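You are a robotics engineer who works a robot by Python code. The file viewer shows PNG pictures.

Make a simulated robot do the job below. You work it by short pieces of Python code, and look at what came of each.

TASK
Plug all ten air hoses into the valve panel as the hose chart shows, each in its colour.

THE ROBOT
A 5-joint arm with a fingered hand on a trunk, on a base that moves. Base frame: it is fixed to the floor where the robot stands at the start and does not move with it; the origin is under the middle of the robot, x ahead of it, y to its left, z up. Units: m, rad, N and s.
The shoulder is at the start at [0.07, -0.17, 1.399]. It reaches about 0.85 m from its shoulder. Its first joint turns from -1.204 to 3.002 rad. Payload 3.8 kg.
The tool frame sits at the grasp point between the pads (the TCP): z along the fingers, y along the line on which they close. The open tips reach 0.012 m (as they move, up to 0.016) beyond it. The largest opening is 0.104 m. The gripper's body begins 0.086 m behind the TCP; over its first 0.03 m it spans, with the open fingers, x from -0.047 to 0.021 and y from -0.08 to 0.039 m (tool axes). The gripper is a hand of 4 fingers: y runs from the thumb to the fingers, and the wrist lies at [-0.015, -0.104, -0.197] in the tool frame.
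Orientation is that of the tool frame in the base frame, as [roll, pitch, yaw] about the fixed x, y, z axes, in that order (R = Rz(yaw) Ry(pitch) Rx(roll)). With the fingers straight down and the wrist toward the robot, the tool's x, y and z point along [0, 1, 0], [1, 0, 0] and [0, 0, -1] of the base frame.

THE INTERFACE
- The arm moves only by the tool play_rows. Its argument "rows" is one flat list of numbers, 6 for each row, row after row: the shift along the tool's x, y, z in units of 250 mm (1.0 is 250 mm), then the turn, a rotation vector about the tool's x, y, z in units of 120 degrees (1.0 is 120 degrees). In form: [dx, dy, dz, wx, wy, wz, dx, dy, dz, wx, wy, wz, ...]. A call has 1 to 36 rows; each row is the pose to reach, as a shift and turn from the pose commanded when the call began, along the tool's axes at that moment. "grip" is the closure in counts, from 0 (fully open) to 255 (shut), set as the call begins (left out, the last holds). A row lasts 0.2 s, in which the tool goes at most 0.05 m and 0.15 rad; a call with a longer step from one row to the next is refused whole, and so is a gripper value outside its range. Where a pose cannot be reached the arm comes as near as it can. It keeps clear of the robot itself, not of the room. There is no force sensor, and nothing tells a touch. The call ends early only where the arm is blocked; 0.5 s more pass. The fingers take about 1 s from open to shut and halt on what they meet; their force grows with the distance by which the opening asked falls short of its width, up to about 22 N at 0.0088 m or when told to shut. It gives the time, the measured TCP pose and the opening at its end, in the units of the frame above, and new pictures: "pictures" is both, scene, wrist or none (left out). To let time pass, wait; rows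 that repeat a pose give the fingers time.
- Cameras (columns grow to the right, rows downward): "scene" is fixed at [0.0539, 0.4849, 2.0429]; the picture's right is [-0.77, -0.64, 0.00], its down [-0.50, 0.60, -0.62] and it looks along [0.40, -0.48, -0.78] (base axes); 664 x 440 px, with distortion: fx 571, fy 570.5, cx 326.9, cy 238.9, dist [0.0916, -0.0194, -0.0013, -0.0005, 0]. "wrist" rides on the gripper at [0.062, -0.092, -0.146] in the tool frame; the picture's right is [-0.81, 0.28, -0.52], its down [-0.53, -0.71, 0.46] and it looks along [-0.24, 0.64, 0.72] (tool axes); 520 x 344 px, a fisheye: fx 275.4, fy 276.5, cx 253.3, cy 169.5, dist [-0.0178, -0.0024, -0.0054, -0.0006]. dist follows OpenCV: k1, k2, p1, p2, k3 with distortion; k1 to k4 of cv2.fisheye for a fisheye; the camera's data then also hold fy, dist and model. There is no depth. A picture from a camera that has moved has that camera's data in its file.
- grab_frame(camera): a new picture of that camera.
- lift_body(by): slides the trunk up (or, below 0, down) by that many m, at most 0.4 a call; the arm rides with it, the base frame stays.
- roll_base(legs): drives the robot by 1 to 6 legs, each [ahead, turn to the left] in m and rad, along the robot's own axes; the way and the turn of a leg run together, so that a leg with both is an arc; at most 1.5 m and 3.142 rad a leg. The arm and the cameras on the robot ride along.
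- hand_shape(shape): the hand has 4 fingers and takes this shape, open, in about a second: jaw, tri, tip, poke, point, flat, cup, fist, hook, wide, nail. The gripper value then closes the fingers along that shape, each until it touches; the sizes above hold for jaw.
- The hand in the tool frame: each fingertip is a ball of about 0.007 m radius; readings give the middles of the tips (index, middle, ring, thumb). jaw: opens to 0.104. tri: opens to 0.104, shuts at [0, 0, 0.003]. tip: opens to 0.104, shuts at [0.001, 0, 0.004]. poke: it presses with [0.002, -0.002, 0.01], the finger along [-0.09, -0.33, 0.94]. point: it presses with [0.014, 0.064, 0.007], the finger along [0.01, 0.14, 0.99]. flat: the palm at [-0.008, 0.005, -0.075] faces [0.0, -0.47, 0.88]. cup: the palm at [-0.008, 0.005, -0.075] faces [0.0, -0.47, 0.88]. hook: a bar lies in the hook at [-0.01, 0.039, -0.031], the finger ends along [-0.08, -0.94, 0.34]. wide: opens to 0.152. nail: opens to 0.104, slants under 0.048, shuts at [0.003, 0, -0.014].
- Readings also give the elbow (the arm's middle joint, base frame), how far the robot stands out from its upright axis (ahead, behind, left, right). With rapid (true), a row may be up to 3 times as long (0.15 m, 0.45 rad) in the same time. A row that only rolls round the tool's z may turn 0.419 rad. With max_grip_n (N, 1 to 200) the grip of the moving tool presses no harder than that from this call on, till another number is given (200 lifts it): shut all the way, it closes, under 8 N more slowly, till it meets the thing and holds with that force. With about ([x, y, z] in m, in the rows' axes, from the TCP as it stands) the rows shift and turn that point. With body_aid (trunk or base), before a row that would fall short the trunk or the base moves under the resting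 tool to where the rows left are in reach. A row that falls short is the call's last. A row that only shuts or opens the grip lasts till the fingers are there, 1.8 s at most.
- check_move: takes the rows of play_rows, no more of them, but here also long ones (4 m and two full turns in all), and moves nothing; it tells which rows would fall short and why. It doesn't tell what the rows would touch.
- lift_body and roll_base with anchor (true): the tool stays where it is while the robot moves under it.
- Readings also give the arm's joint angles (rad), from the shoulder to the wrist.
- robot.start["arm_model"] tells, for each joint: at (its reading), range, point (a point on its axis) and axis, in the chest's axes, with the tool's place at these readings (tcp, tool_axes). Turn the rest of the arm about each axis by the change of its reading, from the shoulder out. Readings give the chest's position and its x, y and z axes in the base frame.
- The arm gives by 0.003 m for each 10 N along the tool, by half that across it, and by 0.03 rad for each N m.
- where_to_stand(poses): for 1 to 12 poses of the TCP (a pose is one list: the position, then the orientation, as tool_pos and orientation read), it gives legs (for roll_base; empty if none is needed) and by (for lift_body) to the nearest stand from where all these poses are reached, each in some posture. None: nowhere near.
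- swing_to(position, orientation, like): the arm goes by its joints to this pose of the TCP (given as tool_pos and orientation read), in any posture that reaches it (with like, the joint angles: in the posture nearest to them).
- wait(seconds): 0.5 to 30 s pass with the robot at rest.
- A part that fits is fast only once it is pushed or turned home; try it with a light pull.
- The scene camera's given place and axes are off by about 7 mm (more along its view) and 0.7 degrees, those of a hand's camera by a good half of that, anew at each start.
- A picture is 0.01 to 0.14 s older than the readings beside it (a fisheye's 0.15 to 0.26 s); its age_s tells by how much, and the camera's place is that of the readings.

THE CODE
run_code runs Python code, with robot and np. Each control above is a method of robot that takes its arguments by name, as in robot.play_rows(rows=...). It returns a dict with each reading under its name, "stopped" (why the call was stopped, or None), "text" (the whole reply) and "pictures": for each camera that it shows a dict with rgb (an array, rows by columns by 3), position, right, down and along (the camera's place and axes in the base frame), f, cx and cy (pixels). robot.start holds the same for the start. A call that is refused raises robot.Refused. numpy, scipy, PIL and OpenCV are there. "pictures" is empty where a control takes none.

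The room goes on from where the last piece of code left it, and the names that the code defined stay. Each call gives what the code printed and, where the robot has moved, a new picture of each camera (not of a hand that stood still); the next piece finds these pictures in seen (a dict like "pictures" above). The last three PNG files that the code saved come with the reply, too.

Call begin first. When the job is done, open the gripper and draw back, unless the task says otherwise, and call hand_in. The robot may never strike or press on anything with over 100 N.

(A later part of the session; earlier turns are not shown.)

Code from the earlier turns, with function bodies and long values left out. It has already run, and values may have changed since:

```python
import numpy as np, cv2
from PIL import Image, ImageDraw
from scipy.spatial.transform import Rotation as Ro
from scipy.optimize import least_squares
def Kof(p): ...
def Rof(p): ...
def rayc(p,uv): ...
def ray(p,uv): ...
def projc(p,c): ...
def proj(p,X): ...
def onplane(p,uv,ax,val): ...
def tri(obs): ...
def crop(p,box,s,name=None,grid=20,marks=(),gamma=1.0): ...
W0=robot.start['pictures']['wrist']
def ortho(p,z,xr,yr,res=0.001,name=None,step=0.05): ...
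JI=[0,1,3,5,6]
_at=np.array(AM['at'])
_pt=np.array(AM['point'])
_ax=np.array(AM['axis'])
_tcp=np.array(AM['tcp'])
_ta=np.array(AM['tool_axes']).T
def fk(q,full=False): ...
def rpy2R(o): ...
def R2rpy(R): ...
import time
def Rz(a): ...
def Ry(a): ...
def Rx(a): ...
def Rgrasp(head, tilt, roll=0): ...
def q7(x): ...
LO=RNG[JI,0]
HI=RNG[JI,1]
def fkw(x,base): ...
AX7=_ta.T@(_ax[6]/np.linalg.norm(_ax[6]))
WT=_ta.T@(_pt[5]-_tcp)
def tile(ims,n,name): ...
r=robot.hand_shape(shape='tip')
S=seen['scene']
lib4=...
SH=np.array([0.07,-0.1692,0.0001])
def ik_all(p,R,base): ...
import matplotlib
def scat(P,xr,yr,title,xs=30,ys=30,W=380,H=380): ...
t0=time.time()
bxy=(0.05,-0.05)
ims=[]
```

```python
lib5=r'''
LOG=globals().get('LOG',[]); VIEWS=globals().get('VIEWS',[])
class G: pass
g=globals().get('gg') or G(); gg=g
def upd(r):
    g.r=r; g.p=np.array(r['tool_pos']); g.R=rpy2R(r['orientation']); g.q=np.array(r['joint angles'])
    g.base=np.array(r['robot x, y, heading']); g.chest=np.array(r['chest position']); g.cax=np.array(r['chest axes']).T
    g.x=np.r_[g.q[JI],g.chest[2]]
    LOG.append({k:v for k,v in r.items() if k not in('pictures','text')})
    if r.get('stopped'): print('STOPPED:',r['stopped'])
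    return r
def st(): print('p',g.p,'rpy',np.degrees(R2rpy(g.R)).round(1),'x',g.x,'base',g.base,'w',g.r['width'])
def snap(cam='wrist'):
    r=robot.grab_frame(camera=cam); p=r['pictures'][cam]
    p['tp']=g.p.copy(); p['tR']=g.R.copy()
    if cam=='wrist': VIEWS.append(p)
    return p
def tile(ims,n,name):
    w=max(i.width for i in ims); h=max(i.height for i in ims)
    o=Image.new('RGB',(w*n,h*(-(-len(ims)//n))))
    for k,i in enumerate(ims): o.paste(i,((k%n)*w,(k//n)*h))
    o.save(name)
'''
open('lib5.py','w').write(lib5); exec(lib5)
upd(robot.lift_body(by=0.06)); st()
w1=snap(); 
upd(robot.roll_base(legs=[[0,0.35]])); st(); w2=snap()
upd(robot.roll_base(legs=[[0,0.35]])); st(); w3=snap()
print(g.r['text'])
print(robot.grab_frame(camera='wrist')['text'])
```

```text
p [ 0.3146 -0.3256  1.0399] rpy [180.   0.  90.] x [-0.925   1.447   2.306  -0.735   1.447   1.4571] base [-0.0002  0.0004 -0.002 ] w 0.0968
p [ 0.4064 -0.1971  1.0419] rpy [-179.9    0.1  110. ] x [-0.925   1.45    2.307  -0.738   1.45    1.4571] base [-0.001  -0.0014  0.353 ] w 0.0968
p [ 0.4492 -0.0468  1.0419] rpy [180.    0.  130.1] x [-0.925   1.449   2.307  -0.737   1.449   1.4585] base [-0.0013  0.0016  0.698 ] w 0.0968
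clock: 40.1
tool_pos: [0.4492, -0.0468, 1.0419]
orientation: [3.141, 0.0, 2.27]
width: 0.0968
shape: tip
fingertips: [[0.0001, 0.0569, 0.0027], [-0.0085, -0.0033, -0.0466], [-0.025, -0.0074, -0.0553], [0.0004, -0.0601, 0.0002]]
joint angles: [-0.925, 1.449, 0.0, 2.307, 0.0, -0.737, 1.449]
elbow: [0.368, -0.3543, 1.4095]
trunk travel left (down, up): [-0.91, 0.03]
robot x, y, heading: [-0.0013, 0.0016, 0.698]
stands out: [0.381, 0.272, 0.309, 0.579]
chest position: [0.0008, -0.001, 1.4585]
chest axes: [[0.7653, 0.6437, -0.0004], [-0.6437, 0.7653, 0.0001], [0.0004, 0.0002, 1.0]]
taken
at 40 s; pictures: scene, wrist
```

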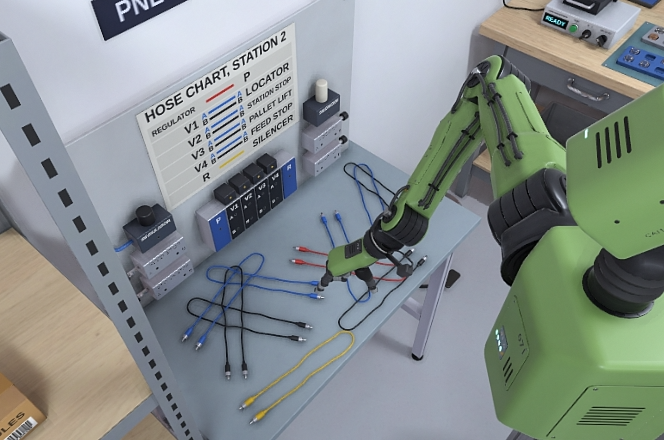

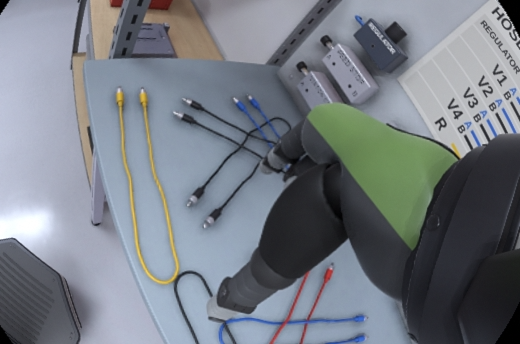

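```python
CAMP=W0['position']; _R=rpy2R(robot.start['orientation'])
g.camp=np.mean([v['tR'].T@(v['position']-v['tp']) for v in VIEWS],0)
g.camR=Ro.from_matrix([v['tR'].T@Rof(v) for v in VIEWS]).mean().as_matrix()
for v in VIEWS: print(v['tR'].T@(v['position']-v['tp']), np.degrees(Ro.from_matrix(g.camR.T@v['tR'].T@Rof(v)).as_rotvec()))
print(g.camR)
lib6=r'''
ZT=globals().get('ZT',0.84); XF=globals().get('XF',0.80)
HS=np.array([[0,0.018,0.004,.007],[0,-0.018,0.004,.007],[0,0.04,-0.04,.014],[-0.03,0.03,-0.04,.012],[0.005,-0.04,-0.04,.015],[-0.012,-0.005,-0.09,.036],[-0.015,-0.05,-0.13,.04],[-0.015,-0.104,-0.197,.05],[0.066,-0.10,-0.155,.025]])
def spheres(x,base):
    p,R,pts=fk(q7(x),True); B=Rz(base[2]); o=np.array([base[0],base[1],x[5]])
    P=list(HS[:,:3]@R.T+p); rr=list(HS[:,3])
    for t in (0,.33,.66): P.append(pts[2]*(1-t)+pts[3]*t); rr.append(.07 if t==0 else .055)
    P.append((pts[1]+pts[2])/2); rr.append(.07)
    Pb=np.array(P); return Pb@B.T+o,np.array(rr),Pb
def boxd(P,lo,hi):
    d=np.maximum(np.array(lo)-P,P-np.array(hi)); return np.linalg.norm(np.maximum(d,0),axis=1)+np.minimum(d.max(1),0)
def clear(x,base,skip=0):
    P,rr,Pb=spheres(x,base)
    ds=[boxd(P,(0.40,-0.6,0.7),(1,0.34,ZT)),boxd(P,(XF+0.055,-2,0),(2,2,3)),boxd(P,(XF,-0.52,ZT),(1,0.22,1.16)),boxd(P,(0.47,0.34,0),(1,1.5,2.2))]
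    d=np.min(ds,0)-rr
    ds=boxd(Pb[:-1],(-.15,-.16,-1.5),(.2,.16,.45))-rr[:-1]
    return min(d[skip:].min(),ds.min())
def solve(res,x0,base,freeh=False,reg=1e-3,hr=(1.0,1.48)):
    x0=np.array(x0,float); n=6 if freeh else 5
    lo=np.r_[LO+.03,hr[0]][:n]; hi=np.r_[HI-.03,hr[1]][:n]
    def f(v):
        x=np.r_[v,x0[n:]]; p,R=fkw(x,base); return np.r_[res(p,R),reg*(v-x0[:n])]
    s=least_squares(f,np.clip(x0[:n],lo+1e-4,hi-1e-4),bounds=(lo,hi),max_nfev=60)
    return np.r_[s.x,x0[n:]],np.linalg.norm(s.fun[:-n])
def rows_from(poses,p0,Rr0):
    o=[]
    for p,R in poses: o+=list(Rr0.T@(p-p0)/.25)+list(Ro.from_matrix(Rr0.T@R).as_rotvec()/np.radians(120))
    return [float(v) for v in o]
def jpath(x0,x1,base,sp=0.035,sr=0.12):
    T=[fkw(x0+(x1-x0)*t,base) for t in np.linspace(0,1,21)]
    dp=max(np.linalg.norm(T[i+1][0]-T[i][0]) for i in range(20))*20
    dr=max(Ro.from_matrix(T[i][1].T@T[i+1][1]).magnitude() for i in range(20))*20
    n=int(np.ceil(max(dp/sp,dr/sr,1)))
    return [x0+(x1-x0)*t for t in np.linspace(0,1,n+1)[1:]]
def playx(xs,**kw):
    xa=g.x.copy()
    for i in range(0,len(xs),18):
        seg=xs[i:i+18]; p0,Rr0=fkw(xa,g.base)
        rows=rows_from([fkw(x,g.base) for x in seg],p0,Rr0)
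        r=upd(robot.play_rows(rows=rows,**kw)); xa=seg[-1]
        if r.get('stopped') or 'short' in r['text']: print(r['text'][:400]); return False
    return True
def goj(x1,minc=0.02,**kw):
    x1=np.array(x1,float).copy(); x1[5]=g.x[5]
    xs=jpath(g.x,x1,g.base); c=min(clear(x,g.base) for x in xs)
    if c<minc: print('clearance',c); return False
    return playx(xs,**kw)
def camres(cp,look):
    cp=np.array(cp); look=np.array(look)
    def res(p,R):
        c=p+R@g.camp; d=look-c; d/=np.linalg.norm(d)
        a=R@g.camR@np.array([-.3,-.25,.92]); a/=np.linalg.norm(a)
        return np.r_[(c-cp),0.2*(a-d)]
    return res
'''
open('lib6.py','w').write(lib6); exec(lib6)
for l in LOG:
    x=np.r_[np.array(l['joint angles'])[JI],l['chest position'][2]]; p,R=fkw(x,l['robot x, y, heading']); print(p-l['tool_pos'],np.degrees(Ro.from_matrix(R.T@rpy2R(l['orientation'])).as_rotvec()))
for y in (0.1,-0.05,-0.2,-0.35):
  for z in (1.05,1.15):
    for x0 in (g.x,np.array([0.5,0.5,1.5,-1.2,1.5,g.x[5]])):
        x,e=solve(camres((0.55,y,z),(0.8,y,1.0)),x0,g.base); print(y,z,x,round(e,4),round(clear(x,g.base),3))
```

```text
[ 0.0626 -0.0918 -0.1475] [-0.0002  0.0121  0.1257]
[ 0.0617 -0.0935 -0.1456] [ 0.0818 -0.02   -0.0552]
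[ 0.0624 -0.0913 -0.1454] [-0.0815  0.0079 -0.0706]
[[-0.8104 -0.5333 -0.2425]
 [ 0.2759 -0.7126  0.645 ]
 [-0.5168  0.4558  0.7247]]
[-0.0016  0.001  -0.0001] [-0.0247  0.0019 -0.1191]
[-0.0004 -0.0003 -0.0016] [0.0764 0.0357 0.2135]
[-0.0014  0.0017 -0.0003] [-0.0423  0.0474 -0.096 ]
0.1 1.05 [ 0.1416  0.2811  1.0491 -0.1152  2.0525  1.4585] 0.0585 0.034
0.1 1.05 [ 0.1417  0.2811  1.0489 -0.1149  2.0528  1.4585] 0.0585 0.033
0.1 1.15 [ 0.0278  0.4602  1.6944 -1.1267  1.51    1.4585] 0.0247 0.09
0.1 1.15 [ 0.0278  0.4602  1.6944 -1.1267  1.5101  1.4585] 0.0247 0.09
-0.05 1.05 [-0.1184  0.5717  1.1889 -0.1635  2.1404  1.4585] 0.0492 0.057
-0.05 1.05 [-0.1183  0.5716  1.1888 -0.1633  2.1407  1.4585] 0.0492 0.057
-0.05 1.15 [-0.2526  0.9814  1.794  -1.1194  1.0371  1.4585] 0.0001 0.08
-0.05 1.15 [-0.2521  0.9813  1.7939 -1.1198  1.0348  1.4585] 0.0 0.08
-0.2 1.05 [-0.1108  0.7215  0.7038  0.3695  2.2119  1.4585] 0.0448 0.052
-0.2 1.05 [-0.1096  0.7215  0.7015  0.3712  2.2085  1.4585] 0.0448 0.052
-0.2 1.15 [-0.7082  1.5436  1.6963 -0.9166  0.7503  1.4585] 0.0142 0.047
-0.2 1.15 [-0.7067  1.5422  1.6962 -0.9165  0.7477  1.4585] 0.0142 0.047
-0.35 1.05 [0.0826 0.7555 0.0649 0.8013 2.5734 1.4585] 0.0148 0.056
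-0.35 1.05 [0.0435 0.856  0.0649 0.6476 1.7752 1.4585] 0.0153 0.08
-0.35 1.15 [-0.7379  1.4904  1.3377 -0.5548  0.2053  1.4585] 0.0483 0.018
-0.35 1.15 [-0.7377  1.4902  1.3377 -0.5548  0.2047  1.4585] 0.0483 0.018
at 40 s; pictures: none, as the robot has not moved
```

```python
g.camp=np.array([0.062,-0.092,-0.146])
x,e=solve(camres((0.55,-0.05,1.2),(0.8,-0.05,1.0)),g.x,g.base); print(x,e)
goj(x,grip=200); st(); print(g.r['text'])
v=snap(); crop(v,(0,0,520,344),2,'a.png')
```

```text
[-1.1219  1.9318  1.8832 -0.8024  2.972   1.4585] 0.018199287391701995
p [ 0.6381 -0.1112  1.046 ] rpy [176.5 -18.   70.8] x [-1.126   1.937   1.88   -0.799   2.985   1.4585] base [-0.0013  0.0016  0.698 ] w 0.0222
clock: 44.8
tool_pos: [0.6381, -0.1112, 1.046]
orientation: [3.081, -0.314, 1.235]
width: 0.0222
shape: tip
fingertips: [[0.0012, 0.0187, 0.0045], [-0.0085, -0.0033, -0.0466], [-0.025, -0.0074, -0.0553], [0.0003, -0.0191, 0.0028]]
joint angles: [-1.126, 1.937, 0.0, 1.88, 0.0, -0.799, 2.985]
elbow: [0.4594, -0.2477, 1.4856]
joints allow a turn about the tool's z of: [0.0, 0.0]
trunk travel left (down, up): [-0.91, 0.03]
robot x, y, heading: [-0.0013, 0.0016, 0.698]
stands out: [0.439, 0.272, 0.309, 0.558]
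chest position: [0.0008, -0.0012, 1.4585]
chest axes: [[0.7653, 0.6437, -0.0004], [-0.6437, 0.7653, 0.0002], [0.0004, 0.0001, 1.0]]
at 45 s; pictures: scene, wrist, a.png
```

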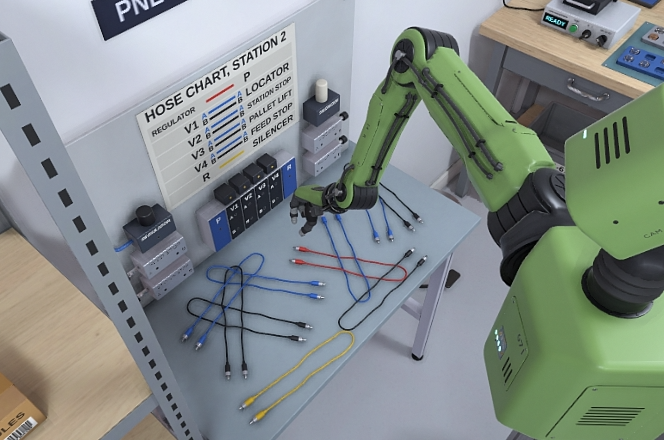

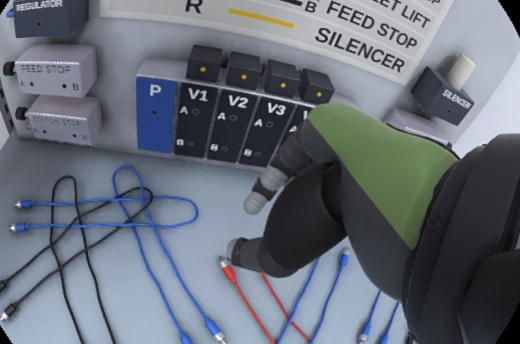

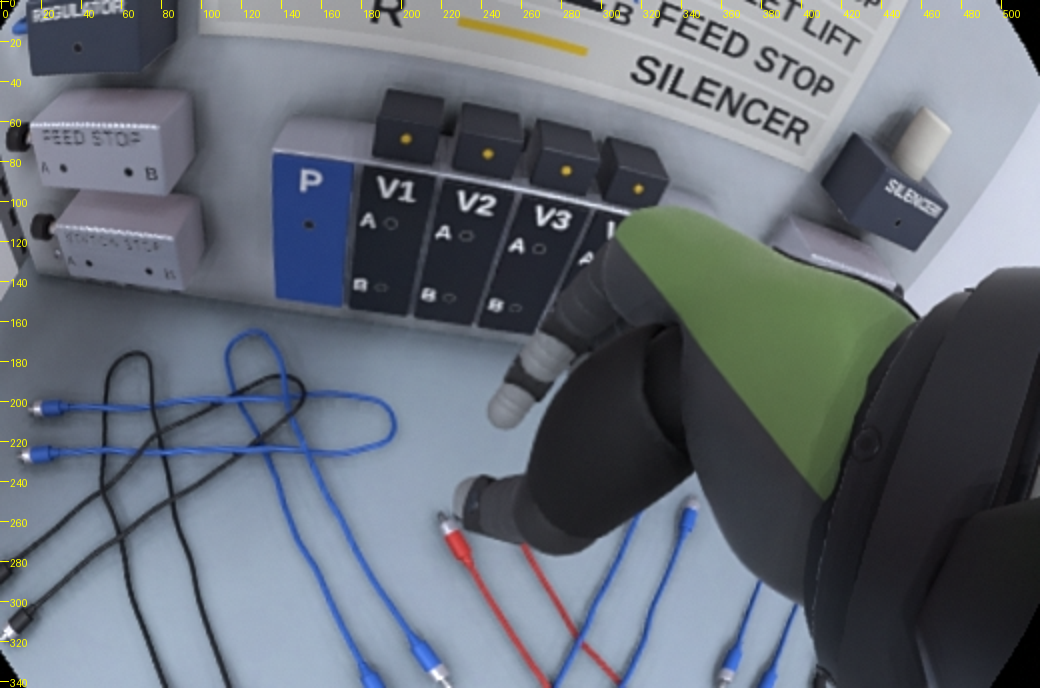

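```python
lib7=r'''
MASK=np.zeros((344,520),np.uint8)
cv2.fillPoly(MASK,[np.array([(302,108),(328,98),(400,120),(460,145),(520,125),(520,344),(400,344),(395,305),(345,250),(295,285),(222,268),(222,235),(240,198),(275,145)])],1)
yy,xx=np.mgrid[:344,:520]; MASK[np.hypot(xx-256,yy-171)>280]=1
def camof(p,R):
    c={k:W0[k] for k in('f','fy','cx','cy','dist','model')}; M=R@g.camR
    c.update(position=p+R@g.camp,right=M[:,0],down=M[:,1],along=M[:,2]); return c
def visible(c,X,m=8):
    uv=proj(c,np.atleast_2d(X)); ok=(uv[:,0]>m)&(uv[:,0]<520-m)&(uv[:,1]>m)&(uv[:,1]<344-m)
    u=np.clip(uv.round().astype(int),0,[519,343]); return ok&(MASK[u[:,1],u[:,0]]==0)
def findview(cp,X,x0,base,seeds=6,wt=1):
    X=np.atleast_2d(X); best=None; rng=np.random.default_rng(0)
    def res(p,R):
        c=p+R@g.camp; d=X.mean(0)-c; d/=np.linalg.norm(d)
        a=R@g.camR@np.array([-.35,-.15,.92]); a/=np.linalg.norm(a)
        return np.r_[(c-cp),0.12*wt*(a-d)]
    for k in range(seeds):
        s=x0.copy()
        if k: s[:5]+=rng.normal(0,.5,5)
        x,e=solve(res,s,base,reg=3e-3)
        if not visible(camof(*fkw(x,base)),X).all(): continue
        if min(clear(v,base) for v in jpath(x0,x,base))<0.02: continue
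        e+=0.004*np.abs(x-x0).sum()
        if best is None or e<best[0]: best=(e,x)
    return best
'''
open('lib7.py','w').write(lib7); exec(lib7)
upd(robot.lift_body(by=-0.06))
XM=np.array([[0.805,y,z] for y in(-0.03,-0.27) for z in (0.92,0.99)])
XR=np.array([[0.805,y,z] for y in(-0.38,-0.45) for z in (0.92,1.09)])
XL=np.array([[0.81,y,z] for y in(0.11,0.17) for z in (0.92,1.09)])
plan=[];x0=g.x.copy()
for cp,X in [((0.62,-0.15,1.12),XM),((0.60,-0.25,1.06),XM),((0.68,-0.2,1.15),XM),((0.6,-0.35,1.12),XR),((0.66,-0.40,1.15),XR),((0.62,-0.45,1.05),XR),((0.66,-0.28,1.12),XR),((0.62,-0.05,1.08),XM),((0.62,0.05,1.12),XL),((0.6,0.12,1.08),XL)]:
    b=findview(np.array(cp),X,x0,g.base)
    if b: x0=b[1]; plan.append(x0); print(cp,round(b[0],3),x0,camof(*fkw(x0,g.base))['position'])
    else: print(cp,None)
```

```text
(0.62, -0.15, 1.12) None
(0.6, -0.25, 1.06) None
(0.68, -0.2, 1.15) None
(0.6, -0.35, 1.12) None
(0.66, -0.4, 1.15) 0.032 [-1.1219  1.5335  0.8889  0.0375  2.972   1.3993] [ 0.6441 -0.3902  1.161 ]
(0.62, -0.45, 1.05) 0.049 [-0.0071  0.9119  0.2191  0.539   2.972   1.3993] [ 0.6022 -0.426   1.0673]
(0.66, -0.28, 1.12) 0.021 [-0.2988  1.031   1.2183 -0.9878  2.972   1.3993] [ 0.6598 -0.2784  1.114 ]
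(0.62, -0.05, 1.08) 0.028 [-0.1069  0.8474  1.6091 -1.3489  1.5912  1.3993] [ 0.6221 -0.0565  1.0888]
(0.62, 0.05, 1.12) None
(0.6, 0.12, 1.08) None
at 46 s; pictures: scene, wrist
```

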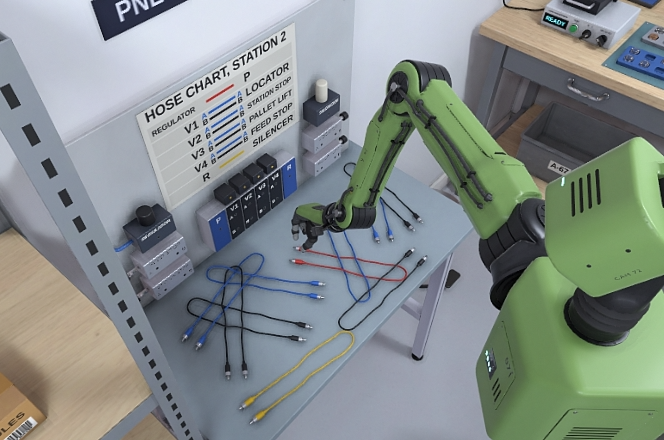

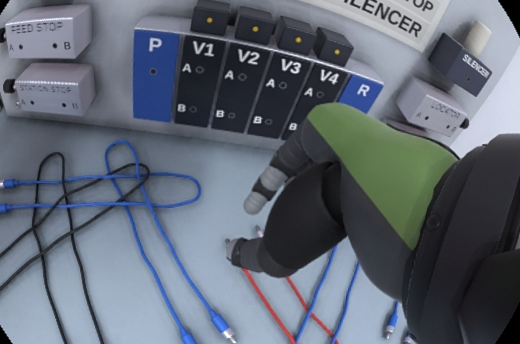

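```python
lib8=r'''
_A=[_ax[i]/np.linalg.norm(_ax[i]) for i in JI]
_K=[np.array([[0,-a[2],a[1]],[a[2],0,-a[0]],[-a[1],a[0],0]]) for a in _A]; _K2=[k@k for k in _K]; _I=np.eye(3)
_u,_s,_v=np.linalg.svd(_ta); _tao=_u@_v
def fk(q,full=False):
    R=_I; t=np.zeros(3); pts=[]
    for k,i in enumerate(JI):
        a=q[i]-_at[i]; Ri=_I+np.sin(a)*_K[k]+(1-np.cos(a))*_K2[k]
        if full: pts.append(R@_pt[i]+t)
        t=t+R@(_pt[i]-Ri@_pt[i]); R=R@Ri
    if full: return R@_tcp+t,R@_tao,pts
    return R@_tcp+t,R@_tao
def Rz(a): c,s=np.cos(a),np.sin(a); return np.array([[c,-s,0],[s,c,0],[0,0,1.]])
def Ry(a): c,s=np.cos(a),np.sin(a); return np.array([[c,0,s],[0,1.,0],[-s,0,c]])
def Rx(a): c,s=np.cos(a),np.sin(a); return np.array([[1.,0,0],[0,c,-s],[0,s,c]])
'''
open('lib8.py','w').write(lib8); exec(lib8)
v=snap()
PN=np.array([[0.805,y,z] for y in(-0.06,-0.11,-0.16,-0.21,-0.26,-0.38,-0.45,0.1,0.17) for z in (0.92,1.0)]+[[.805,-.42,1.09],[.81,.14,1.09]])
def sampleviews(N=120000,seed=0):
    rng=np.random.default_rng(seed); C=[]
    for x in rng.uniform([-1.1,0.15,0.3,-1.9,0.3],[1.2,2.2,2.4,1.2,2.95],(N,5)):
        x=np.r_[x,g.x[5]]; p,R=fkw(x,g.base); c=p+R@g.camp
        if not(0.56<c[0]<0.72 and 0.95<c[2]<1.2 and -0.5<c[1]<0.2 and (R@g.camR)[0,2]>0.2): continue
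        vis=visible(camof(p,R),PN); d=PN-c; L=np.linalg.norm(d,axis=1)
        q=vis*(d[:,0]/L)/L**2
        if q.sum()>30 and clear(x,g.base)>0.025: C.append((x,q,c))
    return C
C=sampleviews(); print(len(C))
def choose(C,n,cov):
    ch=[]
    for k in range(n):
        sc=[(np.sqrt(cov+q)-np.sqrt(cov)).sum()*min([1]+[np.linalg.norm(c-o[2])/0.08 for o in ch]) for x,q,c in C]; i=int(np.argmax(sc)); ch.append(C[i]); cov=cov+C[i][1]
    return ch,cov
ch,cov=choose(C,12,np.zeros(len(PN)))
for x,q,c in ch: print(x,c,(q>0).sum())
print(cov.round())
```

```text
2848
[-0.1107  0.7659  0.7869  0.4134  1.84    1.3993] [ 0.5709 -0.1957  1.0075] 15
[-0.0388  0.8119  1.2659 -0.8917  1.7366  1.3993] [ 0.6595 -0.1021  1.0565] 12
[ 0.0752  0.4979  1.4576 -0.6845  1.7188  1.3993] [0.5965 0.0557 1.0917] 15
[-0.1247  1.1296  0.7216 -0.7003  2.0051  1.3993] [ 0.7088 -0.3613  1.1154] 11
[ 0.0849  0.8864  0.7703 -0.7885  1.748   1.3993] [ 0.7063 -0.2404  1.0318] 10
[-0.0221  0.6464  1.366  -0.7186  1.7645  1.3993] [ 0.6155 -0.0238  1.0547] 16
[-0.164   0.812   1.1258 -0.1944  2.9219  1.3993] [ 0.6364 -0.2094  1.0647] 10
[ 0.5175  0.2975  0.9238 -1.0594  2.3537  1.3993] [0.7065 0.0989 1.0666] 4
[-0.1674  0.8761  0.7643  0.0246  2.6966  1.3993] [ 0.6315 -0.3025  1.0448] 10
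[-0.1313  0.8626  0.315   0.7154  2.862   1.3993] [ 0.5673 -0.4028  1.0391] 15
[-0.1831  0.7345  1.2871 -0.1026  2.0139  1.3993] [ 0.5748 -0.0934  1.0551] 14
[0.126  0.5314 0.7787 0.3677 1.4222 1.3993] [ 0.5698 -0.0453  0.9778] 12
[ 67. 147. 100. 142.  98. 150.  93. 121. 105. 188.  64.  94.  42.  46.  62. 117.  38.  62.  82.  24.]
at 46 s; pictures: none, as the robot has not moved
```

```python
import pickle
rem=[c[0] for c in ch]; n0=len(VIEWS)
while rem:
    rem.sort(key=lambda x:np.abs(x-g.x).sum())
    for i,x in enumerate(rem):
        if min(clear(v,g.base) for v in jpath(g.x,x,g.base))>=0.022: break
    else: print('none reachable',len(rem)); break
    x=rem.pop(i); ok=goj(x); print(ok,(g.x-x).round(3))
    if not ok: break
    upd(robot.wait(seconds=0.5)); snap()
print(n0,len(VIEWS))
tile([crop(v,(0,0,520,344),1,grid=0) for v in VIEWS[n0:]],3,'a.png')
pickle.dump(VIEWS,open('views.pk','wb'))
```

```text
True [ 0.009 -0.004 -0.007  0.004 -0.009 -0.001]
True [-0.008  0.004  0.009 -0.004  0.005 -0.001]
True [ 0.    -0.003  0.003 -0.001 -0.001 -0.001]
True [ 0.003  0.    -0.005  0.006 -0.002 -0.   ]
True [ 0.001  0.003 -0.001 -0.001  0.004 -0.   ]
True [ 0.003 -0.001 -0.002 -0.002 -0.002 -0.   ]
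True [ 0.001 -0.     0.001 -0.004 -0.005 -0.   ]
True [-0.     0.001  0.001 -0.002  0.005 -0.001]
True [ 0.004  0.    -0.001 -0.002  0.    -0.001]
True [-0.005 -0.001 -0.     0.007  0.003 -0.001]
True [ 0.006  0.001 -0.003  0.    -0.008 -0.001]
none reachable 1
5 16
at 71 s; pictures: scene, wrist, a.png
```

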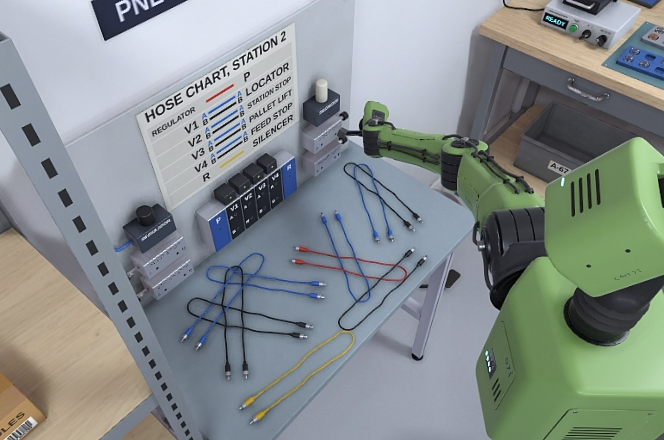

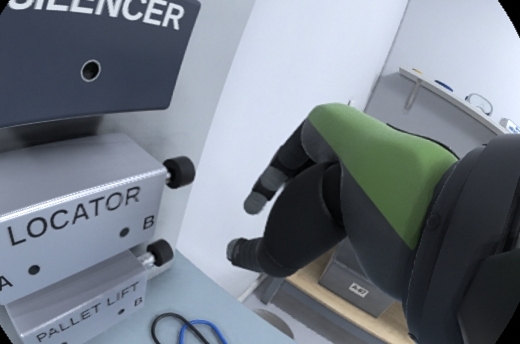

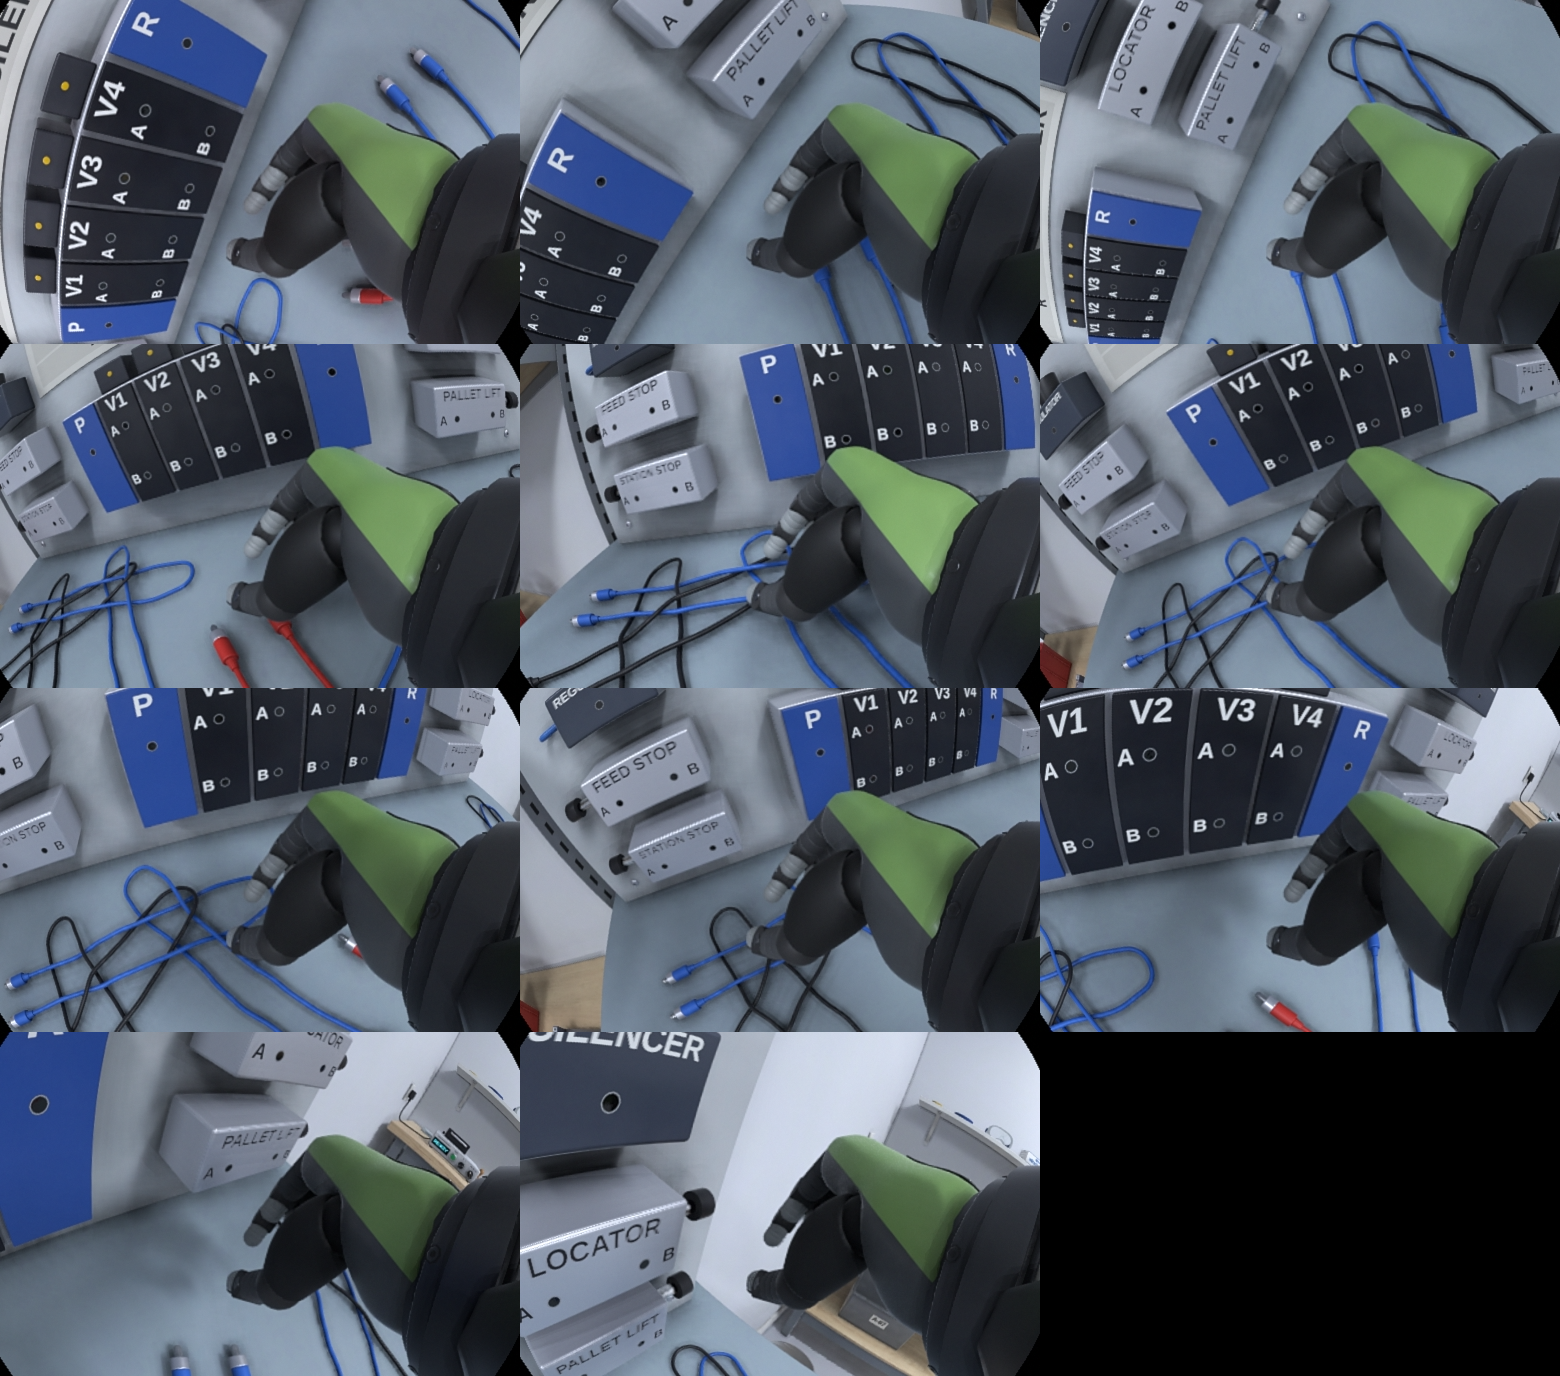

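```python
ini={5:dict(R=(187,43),V4A=(145,110),V4B=(210,130),V3A=(124,178),V3B=(189,188),V2A=(110,237),V2B=(172,240),V1A=(103,286),V1B=(160,282),P=(109,325)),
6:dict(R=(81,181),V4A=(39,236),V4B=(102,258),PALA=(241,81),PALB=(280,33)),
7:dict(SIL=(26,26),LOCA=(104,90),LOCB=(132,25),PALA=(190,120),PALB=(216,64),R=(93,221)),
8:dict(P=(93,108),V1A=(126,82),V2A=(167,63),V3A=(215,45),V4A=(270,29),R=(332,28),V1B=(148,131),V2B=(188,117),V3B=(235,103),V4B=(287,90),PALA=(457,75),PALB=(493,70)),
9:dict(FEEDA=(94,83),FEEDB=(133,66),STAA=(117,154),STAB=(155,145),P=(257,55),V1A=(314,33),V1B=(326,95)),
12:dict(REG=(79,17),FEEDA=(99,114),FEEDB=(154,88),STAA=(145,178),STAB=(191,161),P=(301,64)),
15:dict(SIL=(91,70),LOCA=(34,270),LOCB=(124,233)),
3:dict(REG=(38.5,23.5),FEEDA=(31.5,83.5),FEEDB=(64,85.5),STAA=(44.5,131),STAB=(74,135),SIL=(448.5,111))}
names=sorted({n for d in ini.values() for n in d})
lib9=r'''
def bundle(obs,P0,views,sp=0.0007,sr=0.0015,flat=True):
    nm=sorted(P0); vi=sorted({o[0] for o in obs}); nv=len(vi)
    O={i:([nm.index(o[1]) for o in obs if o[0]==i],np.array([o[2] for o in obs if o[0]==i]),np.array([o[3] if len(o)>3 else 1 for o in obs if o[0]==i])) for i in vi}
    def unpack(z):
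        cp=CP0+z[:3]; cR=CR0@Ro.from_rotvec(z[3:6]).as_matrix(); return cp,cR,z[6:6+6*nv].reshape(nv,6),z[6+6*nv:].reshape(-1,3)
    def f(z,ret=False):
        cp,cR,D,P=unpack(z); r=[];E={}
        for k,i in enumerate(vi):
            v=views[i]; R=v['tR']@Ro.from_rotvec(D[k,3:]).as_matrix(); p=v['tp']+D[k,:3]
            c=(P[O[i][0]]-(p+R@cp))@(R@cR); e=projc(v,c)-O[i][1]; E[i]=e; r.append((e*O[i][2][:,None]).ravel()/0.3)
        if ret: return E
        r+=[D[:,:3].ravel()/sp,D[:,3:].ravel()/sr,z[:3]/0.005,z[3:6]/0.01]
        return np.concatenate(r)
    z0=np.r_[np.zeros(6+6*nv),np.array([P0[n] for n in nm]).ravel()]
    s=least_squares(f,z0,loss='soft_l1',f_scale=2.0,x_scale=1e-3)
    cp,cR,D,P=unpack(s.x); cov=np.linalg.inv(s.jac.T@s.jac)
    return cp,cR,dict(zip(vi,D)),dict(zip(nm,P)),f(s.x,True),np.sqrt(np.diag(cov))
def gray(v):
    return v['rgb'].astype(np.float32).mean(2)
def rectif(c,img,X,half=0.008,res=0.00025,N=None):
    s=np.arange(-half,half+1e-9,res); A,B=np.meshgrid(s,s)
    N=np.eye(3) if N is None else N
    pts=X+np.c_[0*A.ravel(),-A.ravel(),-B.ravel()]@N.T
    uv=proj(c,pts).astype(np.float32).reshape(*A.shape,2)
    return cv2.remap(img,uv[...,0],uv[...,1],cv2.INTER_CUBIC)
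def refine_port(c,img,X,sr=0.003):
    res=0.00025; n=int(0.0062/res); m=int(sr/res)
    I=rectif(c,img,X,(n+m)*res,res); yy,xx=np.mgrid[-n:n+1,-n:n+1]; rr=np.hypot(xx,yy)
    sc=np.zeros((2*m+1,2*m+1)); W=np.zeros_like(rr)
    Ks=[np.clip(1-np.abs(rr-k)/2,0,1)*(rr<=n) for k in range(6,n+1,2)]; tot=sum(Ks)
    mu=cv2.matchTemplate(I,(tot/tot.sum()).astype(np.float32),cv2.TM_CCORR)
    for K in Ks: sc+=K.sum()*(cv2.matchTemplate(I,(K/K.sum()).astype(np.float32),cv2.TM_CCORR)-mu)**2
    i,j=np.unravel_index(sc.argmax(),sc.shape)
    if min(i,j)==0 or max(i,j)==2*m: return None
    pk=lambda a,b,c_:0.5*(a-c_)/(a-2*b+c_)
    dz=-(i-m+pk(*sc[i-1:i+2,j]))*res; dy=-(j-m+pk(*sc[i,j-1:j+2]))*res
    return X+np.array([0,dy,dz]),np.sqrt(sc.max()/tot.sum())
'''
open('lib9.py','w').write(lib9); exec(lib9)
CP0=np.array([0.062,-0.092,-0.146]); CR0=g.camR.copy()
P0={n:tri([(VIEWS[i],d[n]) for i,d in ini.items() if n in d])[0] for n in names}
obs=[(i,n,uv,0.5) for i,d in ini.items() for n,uv in d.items()]
g.camp,g.camR,D,PORT,E,sd=bundle(obs,P0,VIEWS)
print(g.camp,np.degrees(Ro.from_matrix(CR0.T@g.camR).as_rotvec()),sd[:6])
for it in range(2):
    obs=[];pat=[]
    for i,v in enumerate(VIEWS):
        d=D.get(i,np.zeros(6)); c=camof(v['tp']+d[:3],v['tR']@Ro.from_rotvec(d[3:]).as_matrix()); I=gray(v)
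        for n in names:
            X=PORT[n]; dd=X-c['position']; L=np.linalg.norm(dd)
            if not visible(c,X)[0] or L>0.45 or dd[0]/L<0.4: continue
            o=refine_port(c,I,X)
            if o is None or o[1]<2.5: continue
            obs.append((i,n,proj(c,o[0]),1.0)); pat.append(Image.fromarray(rectif(c,v['rgb'],o[0])))
    g.camp,g.camR,D,PORT,E,sd=bundle(obs,PORT,VIEWS)
    print(len(obs),g.camp,np.degrees(Ro.from_matrix(CR0.T@g.camR).as_rotvec()),sd[:6],np.median(np.abs(np.vstack(list(E.values())))))
for n in names: print(n,PORT[n],sum(o[1]==n for o in obs))
for i in D: print(i,D[i]*1000,np.abs(E[i]).max().round(2))
tile(pat,18,'a.png')
```

```text
[ 0.0606 -0.092  -0.149 ] [ 0.0543 -0.2388 -0.259 ] [0.0011 0.0009 0.0011 0.0034 0.0029 0.0025]
117 [ 0.0604 -0.0918 -0.1495] [ 0.093  -0.0694 -0.1081] [0.0007 0.0007 0.0006 0.0016 0.0017 0.0016] 0.06479834209056179
140 [ 0.0608 -0.0916 -0.1493] [0.1061 0.0333 0.0359] [0.0007 0.0007 0.0006 0.0014 0.0017 0.0015] 0.04439057835644178
FEEDA [0.8122 0.1625 1.0113] 5
FEEDB [0.8103 0.1062 1.0114] 5
LOCA [ 0.7957 -0.3782  1.0116] 2
LOCB [ 0.7945 -0.4338  1.0114] 2
P [ 0.8064 -0.0169  0.9865] 8
PALA [ 0.7965 -0.3779  0.9265] 6
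PALB [ 0.795  -0.4339  0.9265] 3
R [ 0.7998 -0.2549  0.9865] 10
REG [0.8109 0.134  1.0964] 3
SIL [ 0.7944 -0.4059  1.0959] 3
STAA [0.8121 0.1625 0.9263] 5
STAB [0.8103 0.1063 0.9264] 6
V1A [ 0.8049 -0.0669  0.9965] 10
V1B [ 0.8051 -0.0668  0.9425] 10
V2A [ 0.8037 -0.1129  0.9965] 10
V2B [ 0.8038 -0.1129  0.9425] 11
V3A [ 0.8024 -0.1589  0.9965] 11
V3B [ 0.8026 -0.1589  0.9425] 11
V4A [ 0.8011 -0.205   0.9965] 10
V4B [ 0.8012 -0.2049  0.9425] 9
3 [-3.5268  0.6381 -1.7764  2.5893 -3.0736 -7.4472] 0.29
4 [-0.0658 -1.1367 -0.6056  0.1527  0.3662  1.6656] 0.16
5 [ 0.8542  0.966   0.3271 -0.2436 -0.1474  0.1342] 0.21
6 [-0.3521 -0.5057 -1.0078 -0.3772 -0.808  -1.0131] 0.08
7 [-0.0735 -0.1404 -0.2672  0.0922  0.3697  0.7581] 0.19
8 [ 0.2    -0.0945 -1.4995 -0.2701  0.3246  1.0924] 0.22
9 [-0.5293  0.2939  0.3879 -0.3239  0.9909 -0.0607] 0.14
10 [-0.2915 -0.8817  1.4004 -0.4149  0.0464 -0.2992] 0.11
11 [ 0.4845 -0.0581  0.2685 -0.2289 -0.0466  0.3866] 0.1
12 [ 0.7829  0.4074 -0.0649  0.1915  0.7543  0.1319] 0.16
13 [ 0.5611  0.128   1.3882 -0.4749  0.1408  0.4042] 0.1
14 [ 0.3449 -0.1608  1.0204 -0.2069  0.0472 -0.0132] 0.13
15 [-0.3744  0.3881  0.0675  0.1105  0.2021 -0.1661] 0.1
at 71 s; pictures: a.png
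```

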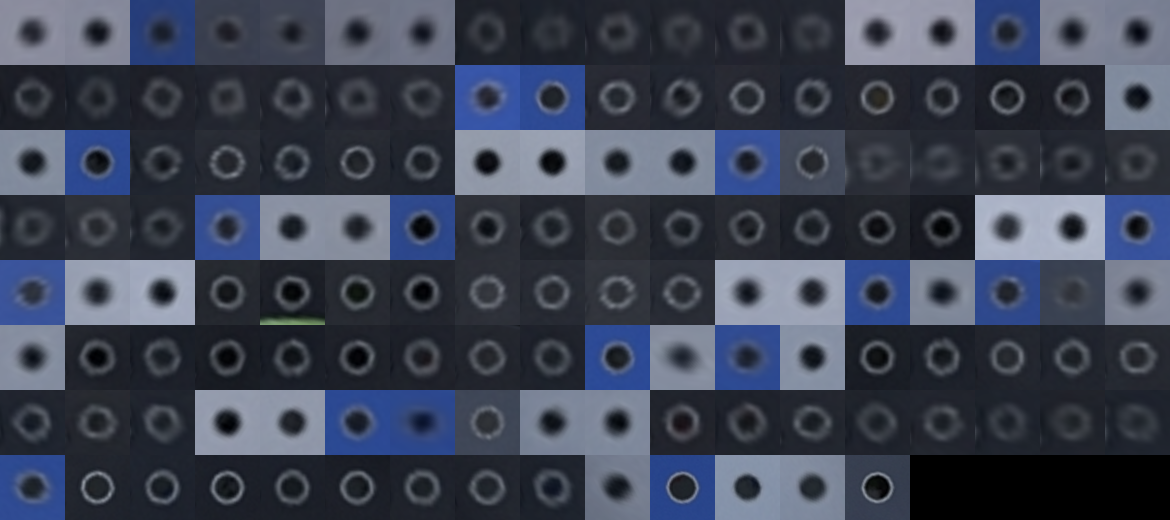

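```python
obs=[o for o in obs if o[0]!=3]
g.camp,g.camR,D,PORT2,E,sd=bundle(obs,PORT,VIEWS); print(g.camp,max(np.linalg.norm(PORT2[n]-PORT[n]) for n in names))
A=np.array([PORT2[n] for n in names]); k=np.polyfit(A[:,1],A[:,0],1); print(k)
HP=-np.arctan(k[0]); NP=Rz(HP)
PORT={n:np.array([np.polyval(k,v[1]),v[1],v[2]]) for n,v in PORT2.items()}
for n in names: print(n,PORT[n],NP.T@(PORT2[n]-PORT2['V1A']))
def vcam(i):
    v=VIEWS[i]; d=D.get(i,np.zeros(6)); c=camof(v['tp']+d[:3],v['tR']@Ro.from_rotvec(d[3:]).as_matrix()); c['rgb']=v['rgb']; return c
tile([crop(vcam(13),(205,285,285,344),8,grid=10),crop(vcam(8),(190,265,270,344),8,grid=10),crop(vcam(5),(365,40,465,120),7,grid=10),crop(vcam(5),(330,265,410,325),8,grid=10)],2,'a.png')
```

```text
[ 0.0605 -0.0917 -0.1495] 0.0015084894395053564
[0.0286 0.8064]
FEEDA [0.811  0.1616 1.0111] [0.0004 0.229  0.0148]
FEEDB [0.8094 0.1055 1.0111] [0.0002 0.1729 0.0148]
LOCA [ 0.7956 -0.3782  1.0112] [ 0.0003 -0.3109  0.0149]
LOCB [ 0.794  -0.4339  1.0111] [ 0.0006 -0.3667  0.0148]
P [ 0.8059 -0.0174  0.9863] [ 0.    0.05 -0.01]
PALA [ 0.7956 -0.3781  0.9265] [-0.0001 -0.3109 -0.0698]
PALB [ 0.794  -0.434   0.9265] [ 0.     -0.3668 -0.0698]
R [ 0.7991 -0.2552  0.9863] [ 0.    -0.188 -0.01 ]
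REG [0.8102 0.1333 1.0959] [0.0001 0.2007 0.0996]
SIL [ 0.7948 -0.406   1.0958] [-0.0001 -0.3388  0.0995]
STAA [0.811  0.1615 0.9263] [ 0.0001  0.2289 -0.07  ]
STAB [0.8094 0.1055 0.9263] [ 0.      0.1729 -0.07  ]
V1A [ 0.8045 -0.0673  0.9963] [0. 0. 0.]
V1B [ 0.8045 -0.0673  0.9423] [ 0.0001  0.     -0.054 ]
V2A [ 0.8032 -0.1134  0.9963] [ 0.0001 -0.046  -0.    ]
V2B [ 0.8032 -0.1133  0.9424] [ 0.0001 -0.046  -0.0539]
V3A [ 0.8018 -0.1593  0.9963] [ 0.0001 -0.092   0.    ]
V3B [ 0.8018 -0.1593  0.9423] [ 0.0001 -0.092  -0.054 ]
V4A [ 0.8005 -0.2053  0.9963] [ 0.     -0.1381  0.    ]
V4B [ 0.8005 -0.2053  0.9424] [ 0.     -0.138  -0.0539]
at 71 s; pictures: a.png
```

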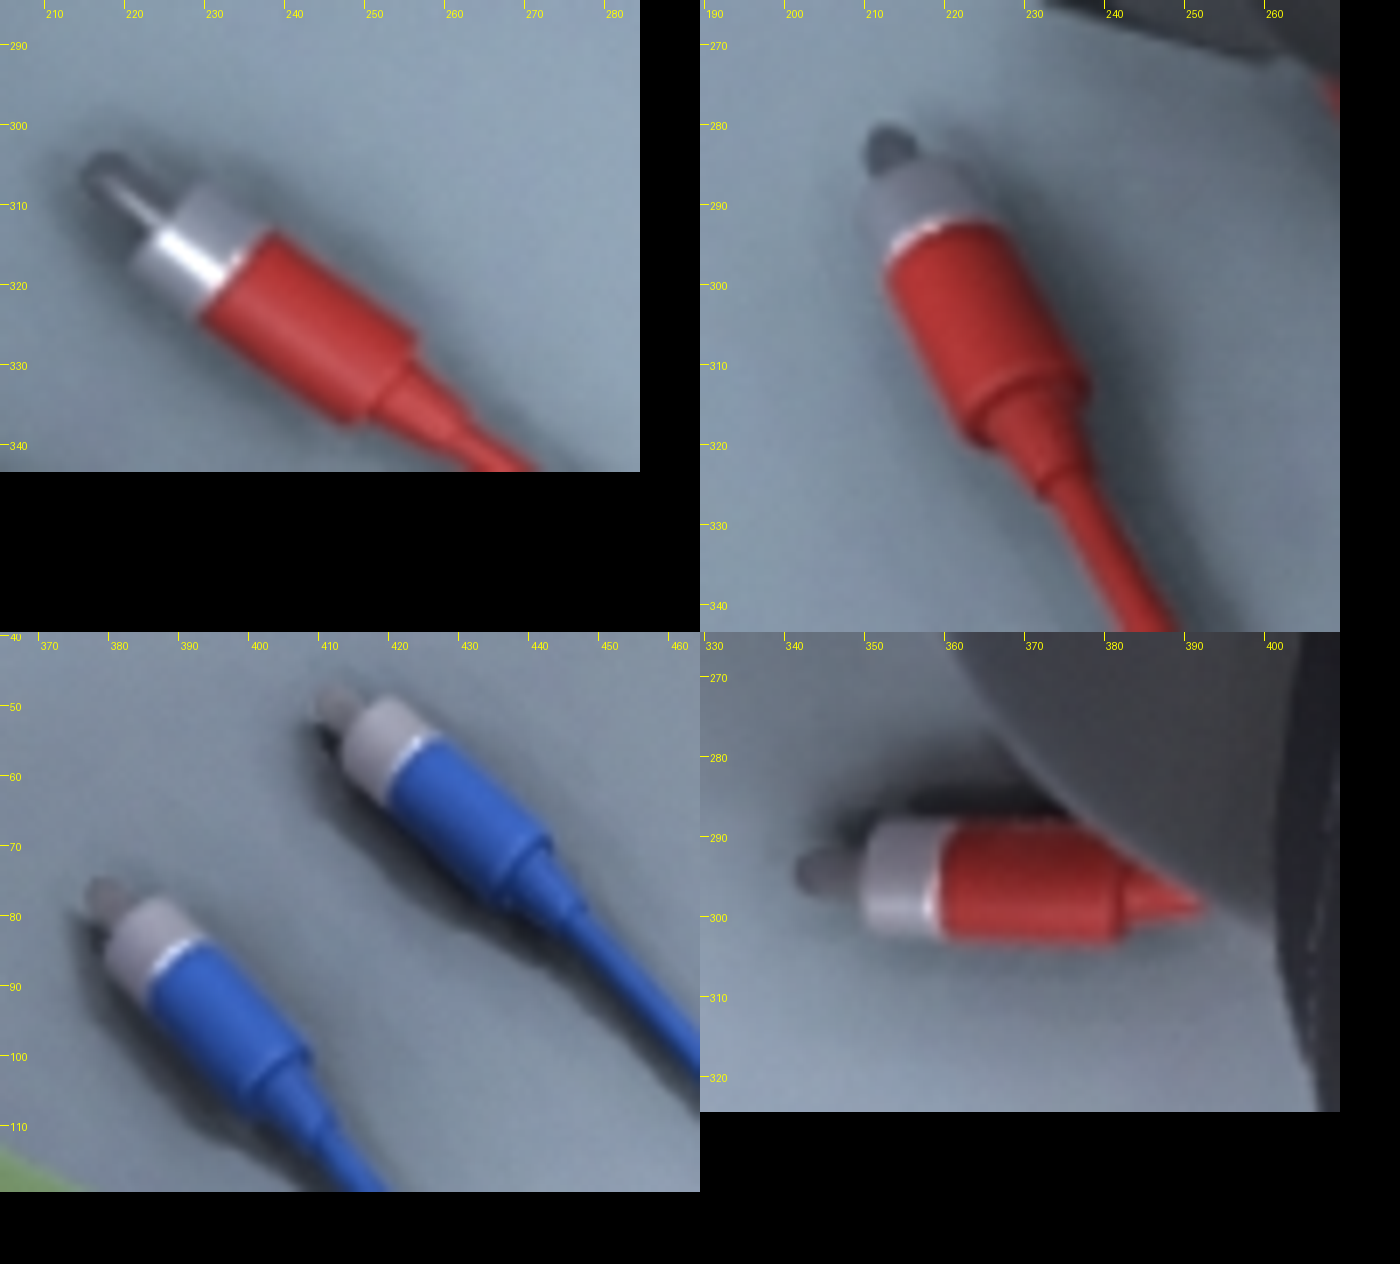

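```python
a,ea=tri([(vcam(13),(218,306.8)),(vcam(8),(213.2,283.3))]); b,eb=tri([(vcam(13),(262,338.5)),(vcam(8),(234.3,325.3))])
print(a,ea,b,eb,np.linalg.norm(a-b))
u=(a-b)/np.linalg.norm(a-b); print(u)
def axview(c,X,u,res=0.0001,L=(-0.055,0.01),W=0.014):
    d=X-c['position']; w=np.cross(u,d); w/=np.linalg.norm(w)
    s=np.arange(L[0],L[1],res); t=np.arange(-W,W,res); S_,T_=np.meshgrid(s,t)
    uv=proj(c,X+S_.reshape(-1,1)*u+T_.reshape(-1,1)*w).astype(np.float32).reshape(*S_.shape,2)
    im=Image.fromarray(cv2.remap(c['rgb'],uv[...,0],uv[...,1],cv2.INTER_CUBIC)); dr=ImageDraw.Draw(im)
    for k in range(int(L[0]*1000),int(L[1]*1000)+1):
        x=(k/1000-L[0])/res; dr.line([x,0,x,10 if k%5==0 else 4],fill='yellow')
        if k%5==0: dr.text((x-6,10),str(k),fill='yellow')
    for k in range(-int(W*1000),int(W*1000)+1):
        y=(k/1000+W)/res; dr.line([0,y,10 if k%5==0 else 4,y],fill='yellow')
    return im
tile([axview(vcam(i),a,u,0.00007) for i in (13,8,4)],1,'a.png')
for i in (13,8): d=a-vcam(i)['position']; print(np.degrees(np.arccos(d@u/np.linalg.norm(d))))
```

```text
[ 0.6853 -0.142   0.8814] [array([-4.3, 25.9]), array([ 12.3, -23.9])] [ 0.6536 -0.1586  0.8804] [array([-2.3, 25.1]), array([ 14.4, -26.7])] 0.0357588872622478
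[0.8857 0.4636 0.0257]
89.96020123712105
46.260816159175185
at 71 s; pictures: a.png
```

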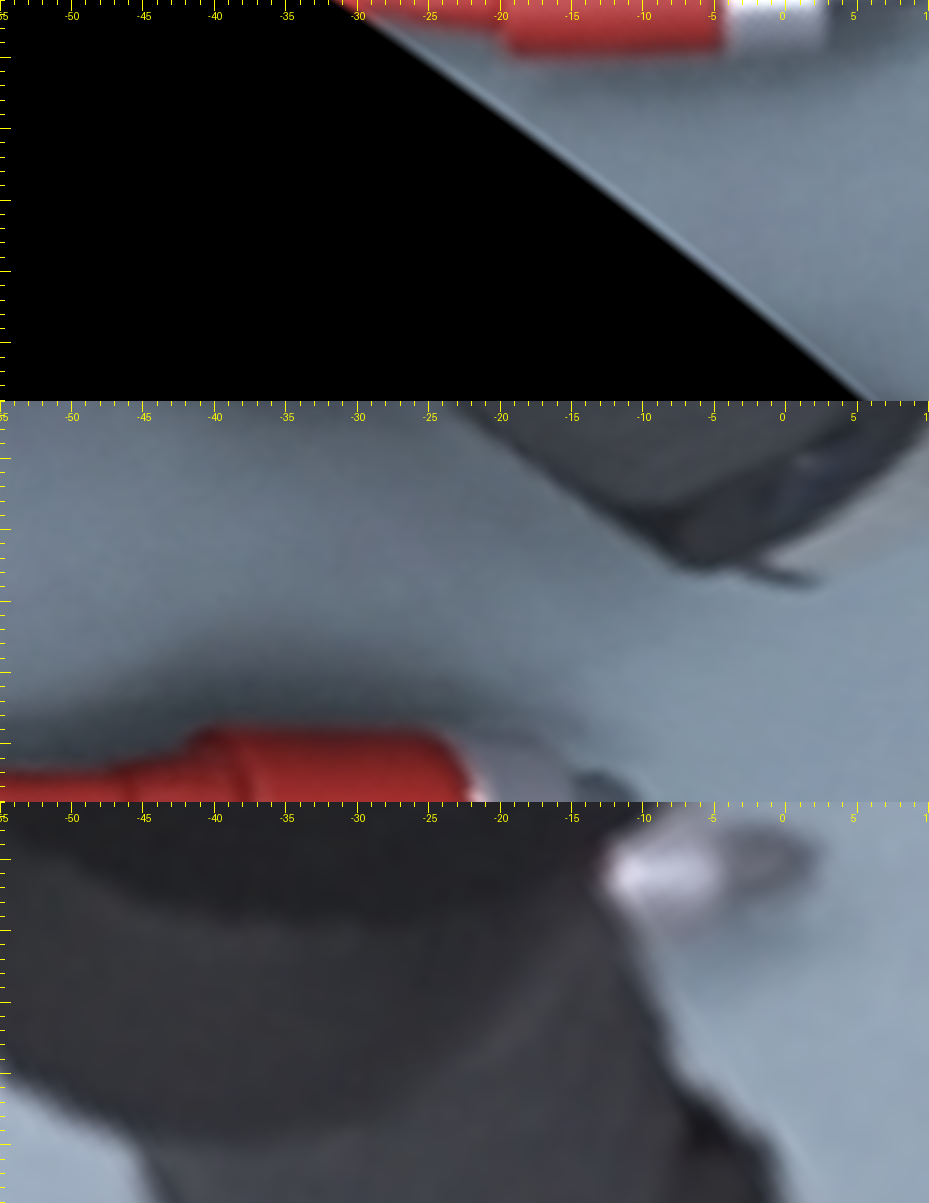

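```python
for i,uv in [(13,(218,306.8)),(8,(213.2,283.3)),(5,(344.5,294.5)),(5,(379.5,77.5)),(5,(412.5,50))]: print(i,onplane(vcam(i),uv,2,0.853))
a,ea=tri([(vcam(13),(218,306.8)),(vcam(5),(344.7,294.5))]); b,eb=tri([(vcam(13),(262,338.5)),(vcam(5),(392.5,298.5))])
print(a,ea,b,eb,np.linalg.norm(a-b))
u=(a-b)/np.linalg.norm(a-b); print(u)
tile([axview(vcam(i),a,u,0.00007,W=0.011) for i in (13,5,4)],1,'a.png')
tile([ortho(vcam(i),0.853,(0.62,0.78),(-0.38,-0.1),0.0005,step=0.02) for i in (5,4,14,13,8,6)],2,'b.png')
```

```text
13 [ 0.707  -0.1605  0.853 ]
8 [ 0.6883 -0.121   0.853 ]
5 [ 0.6867 -0.1216  0.853 ]
5 [ 0.7289 -0.2983  0.853 ]
5 [ 0.7053 -0.3306  0.853 ]
[ 0.6839 -0.1446  0.908 ] [array([ 7.2, 16.6]), array([-14.2,  -7.5])] [ 0.6566 -0.1584  0.9079] [array([ 8.6, 15.6]), array([-14.7,  -8.5])] 0.030618985238414317
[0.8927 0.4507 0.0032]
at 71 s; pictures: a.png, b.png
```

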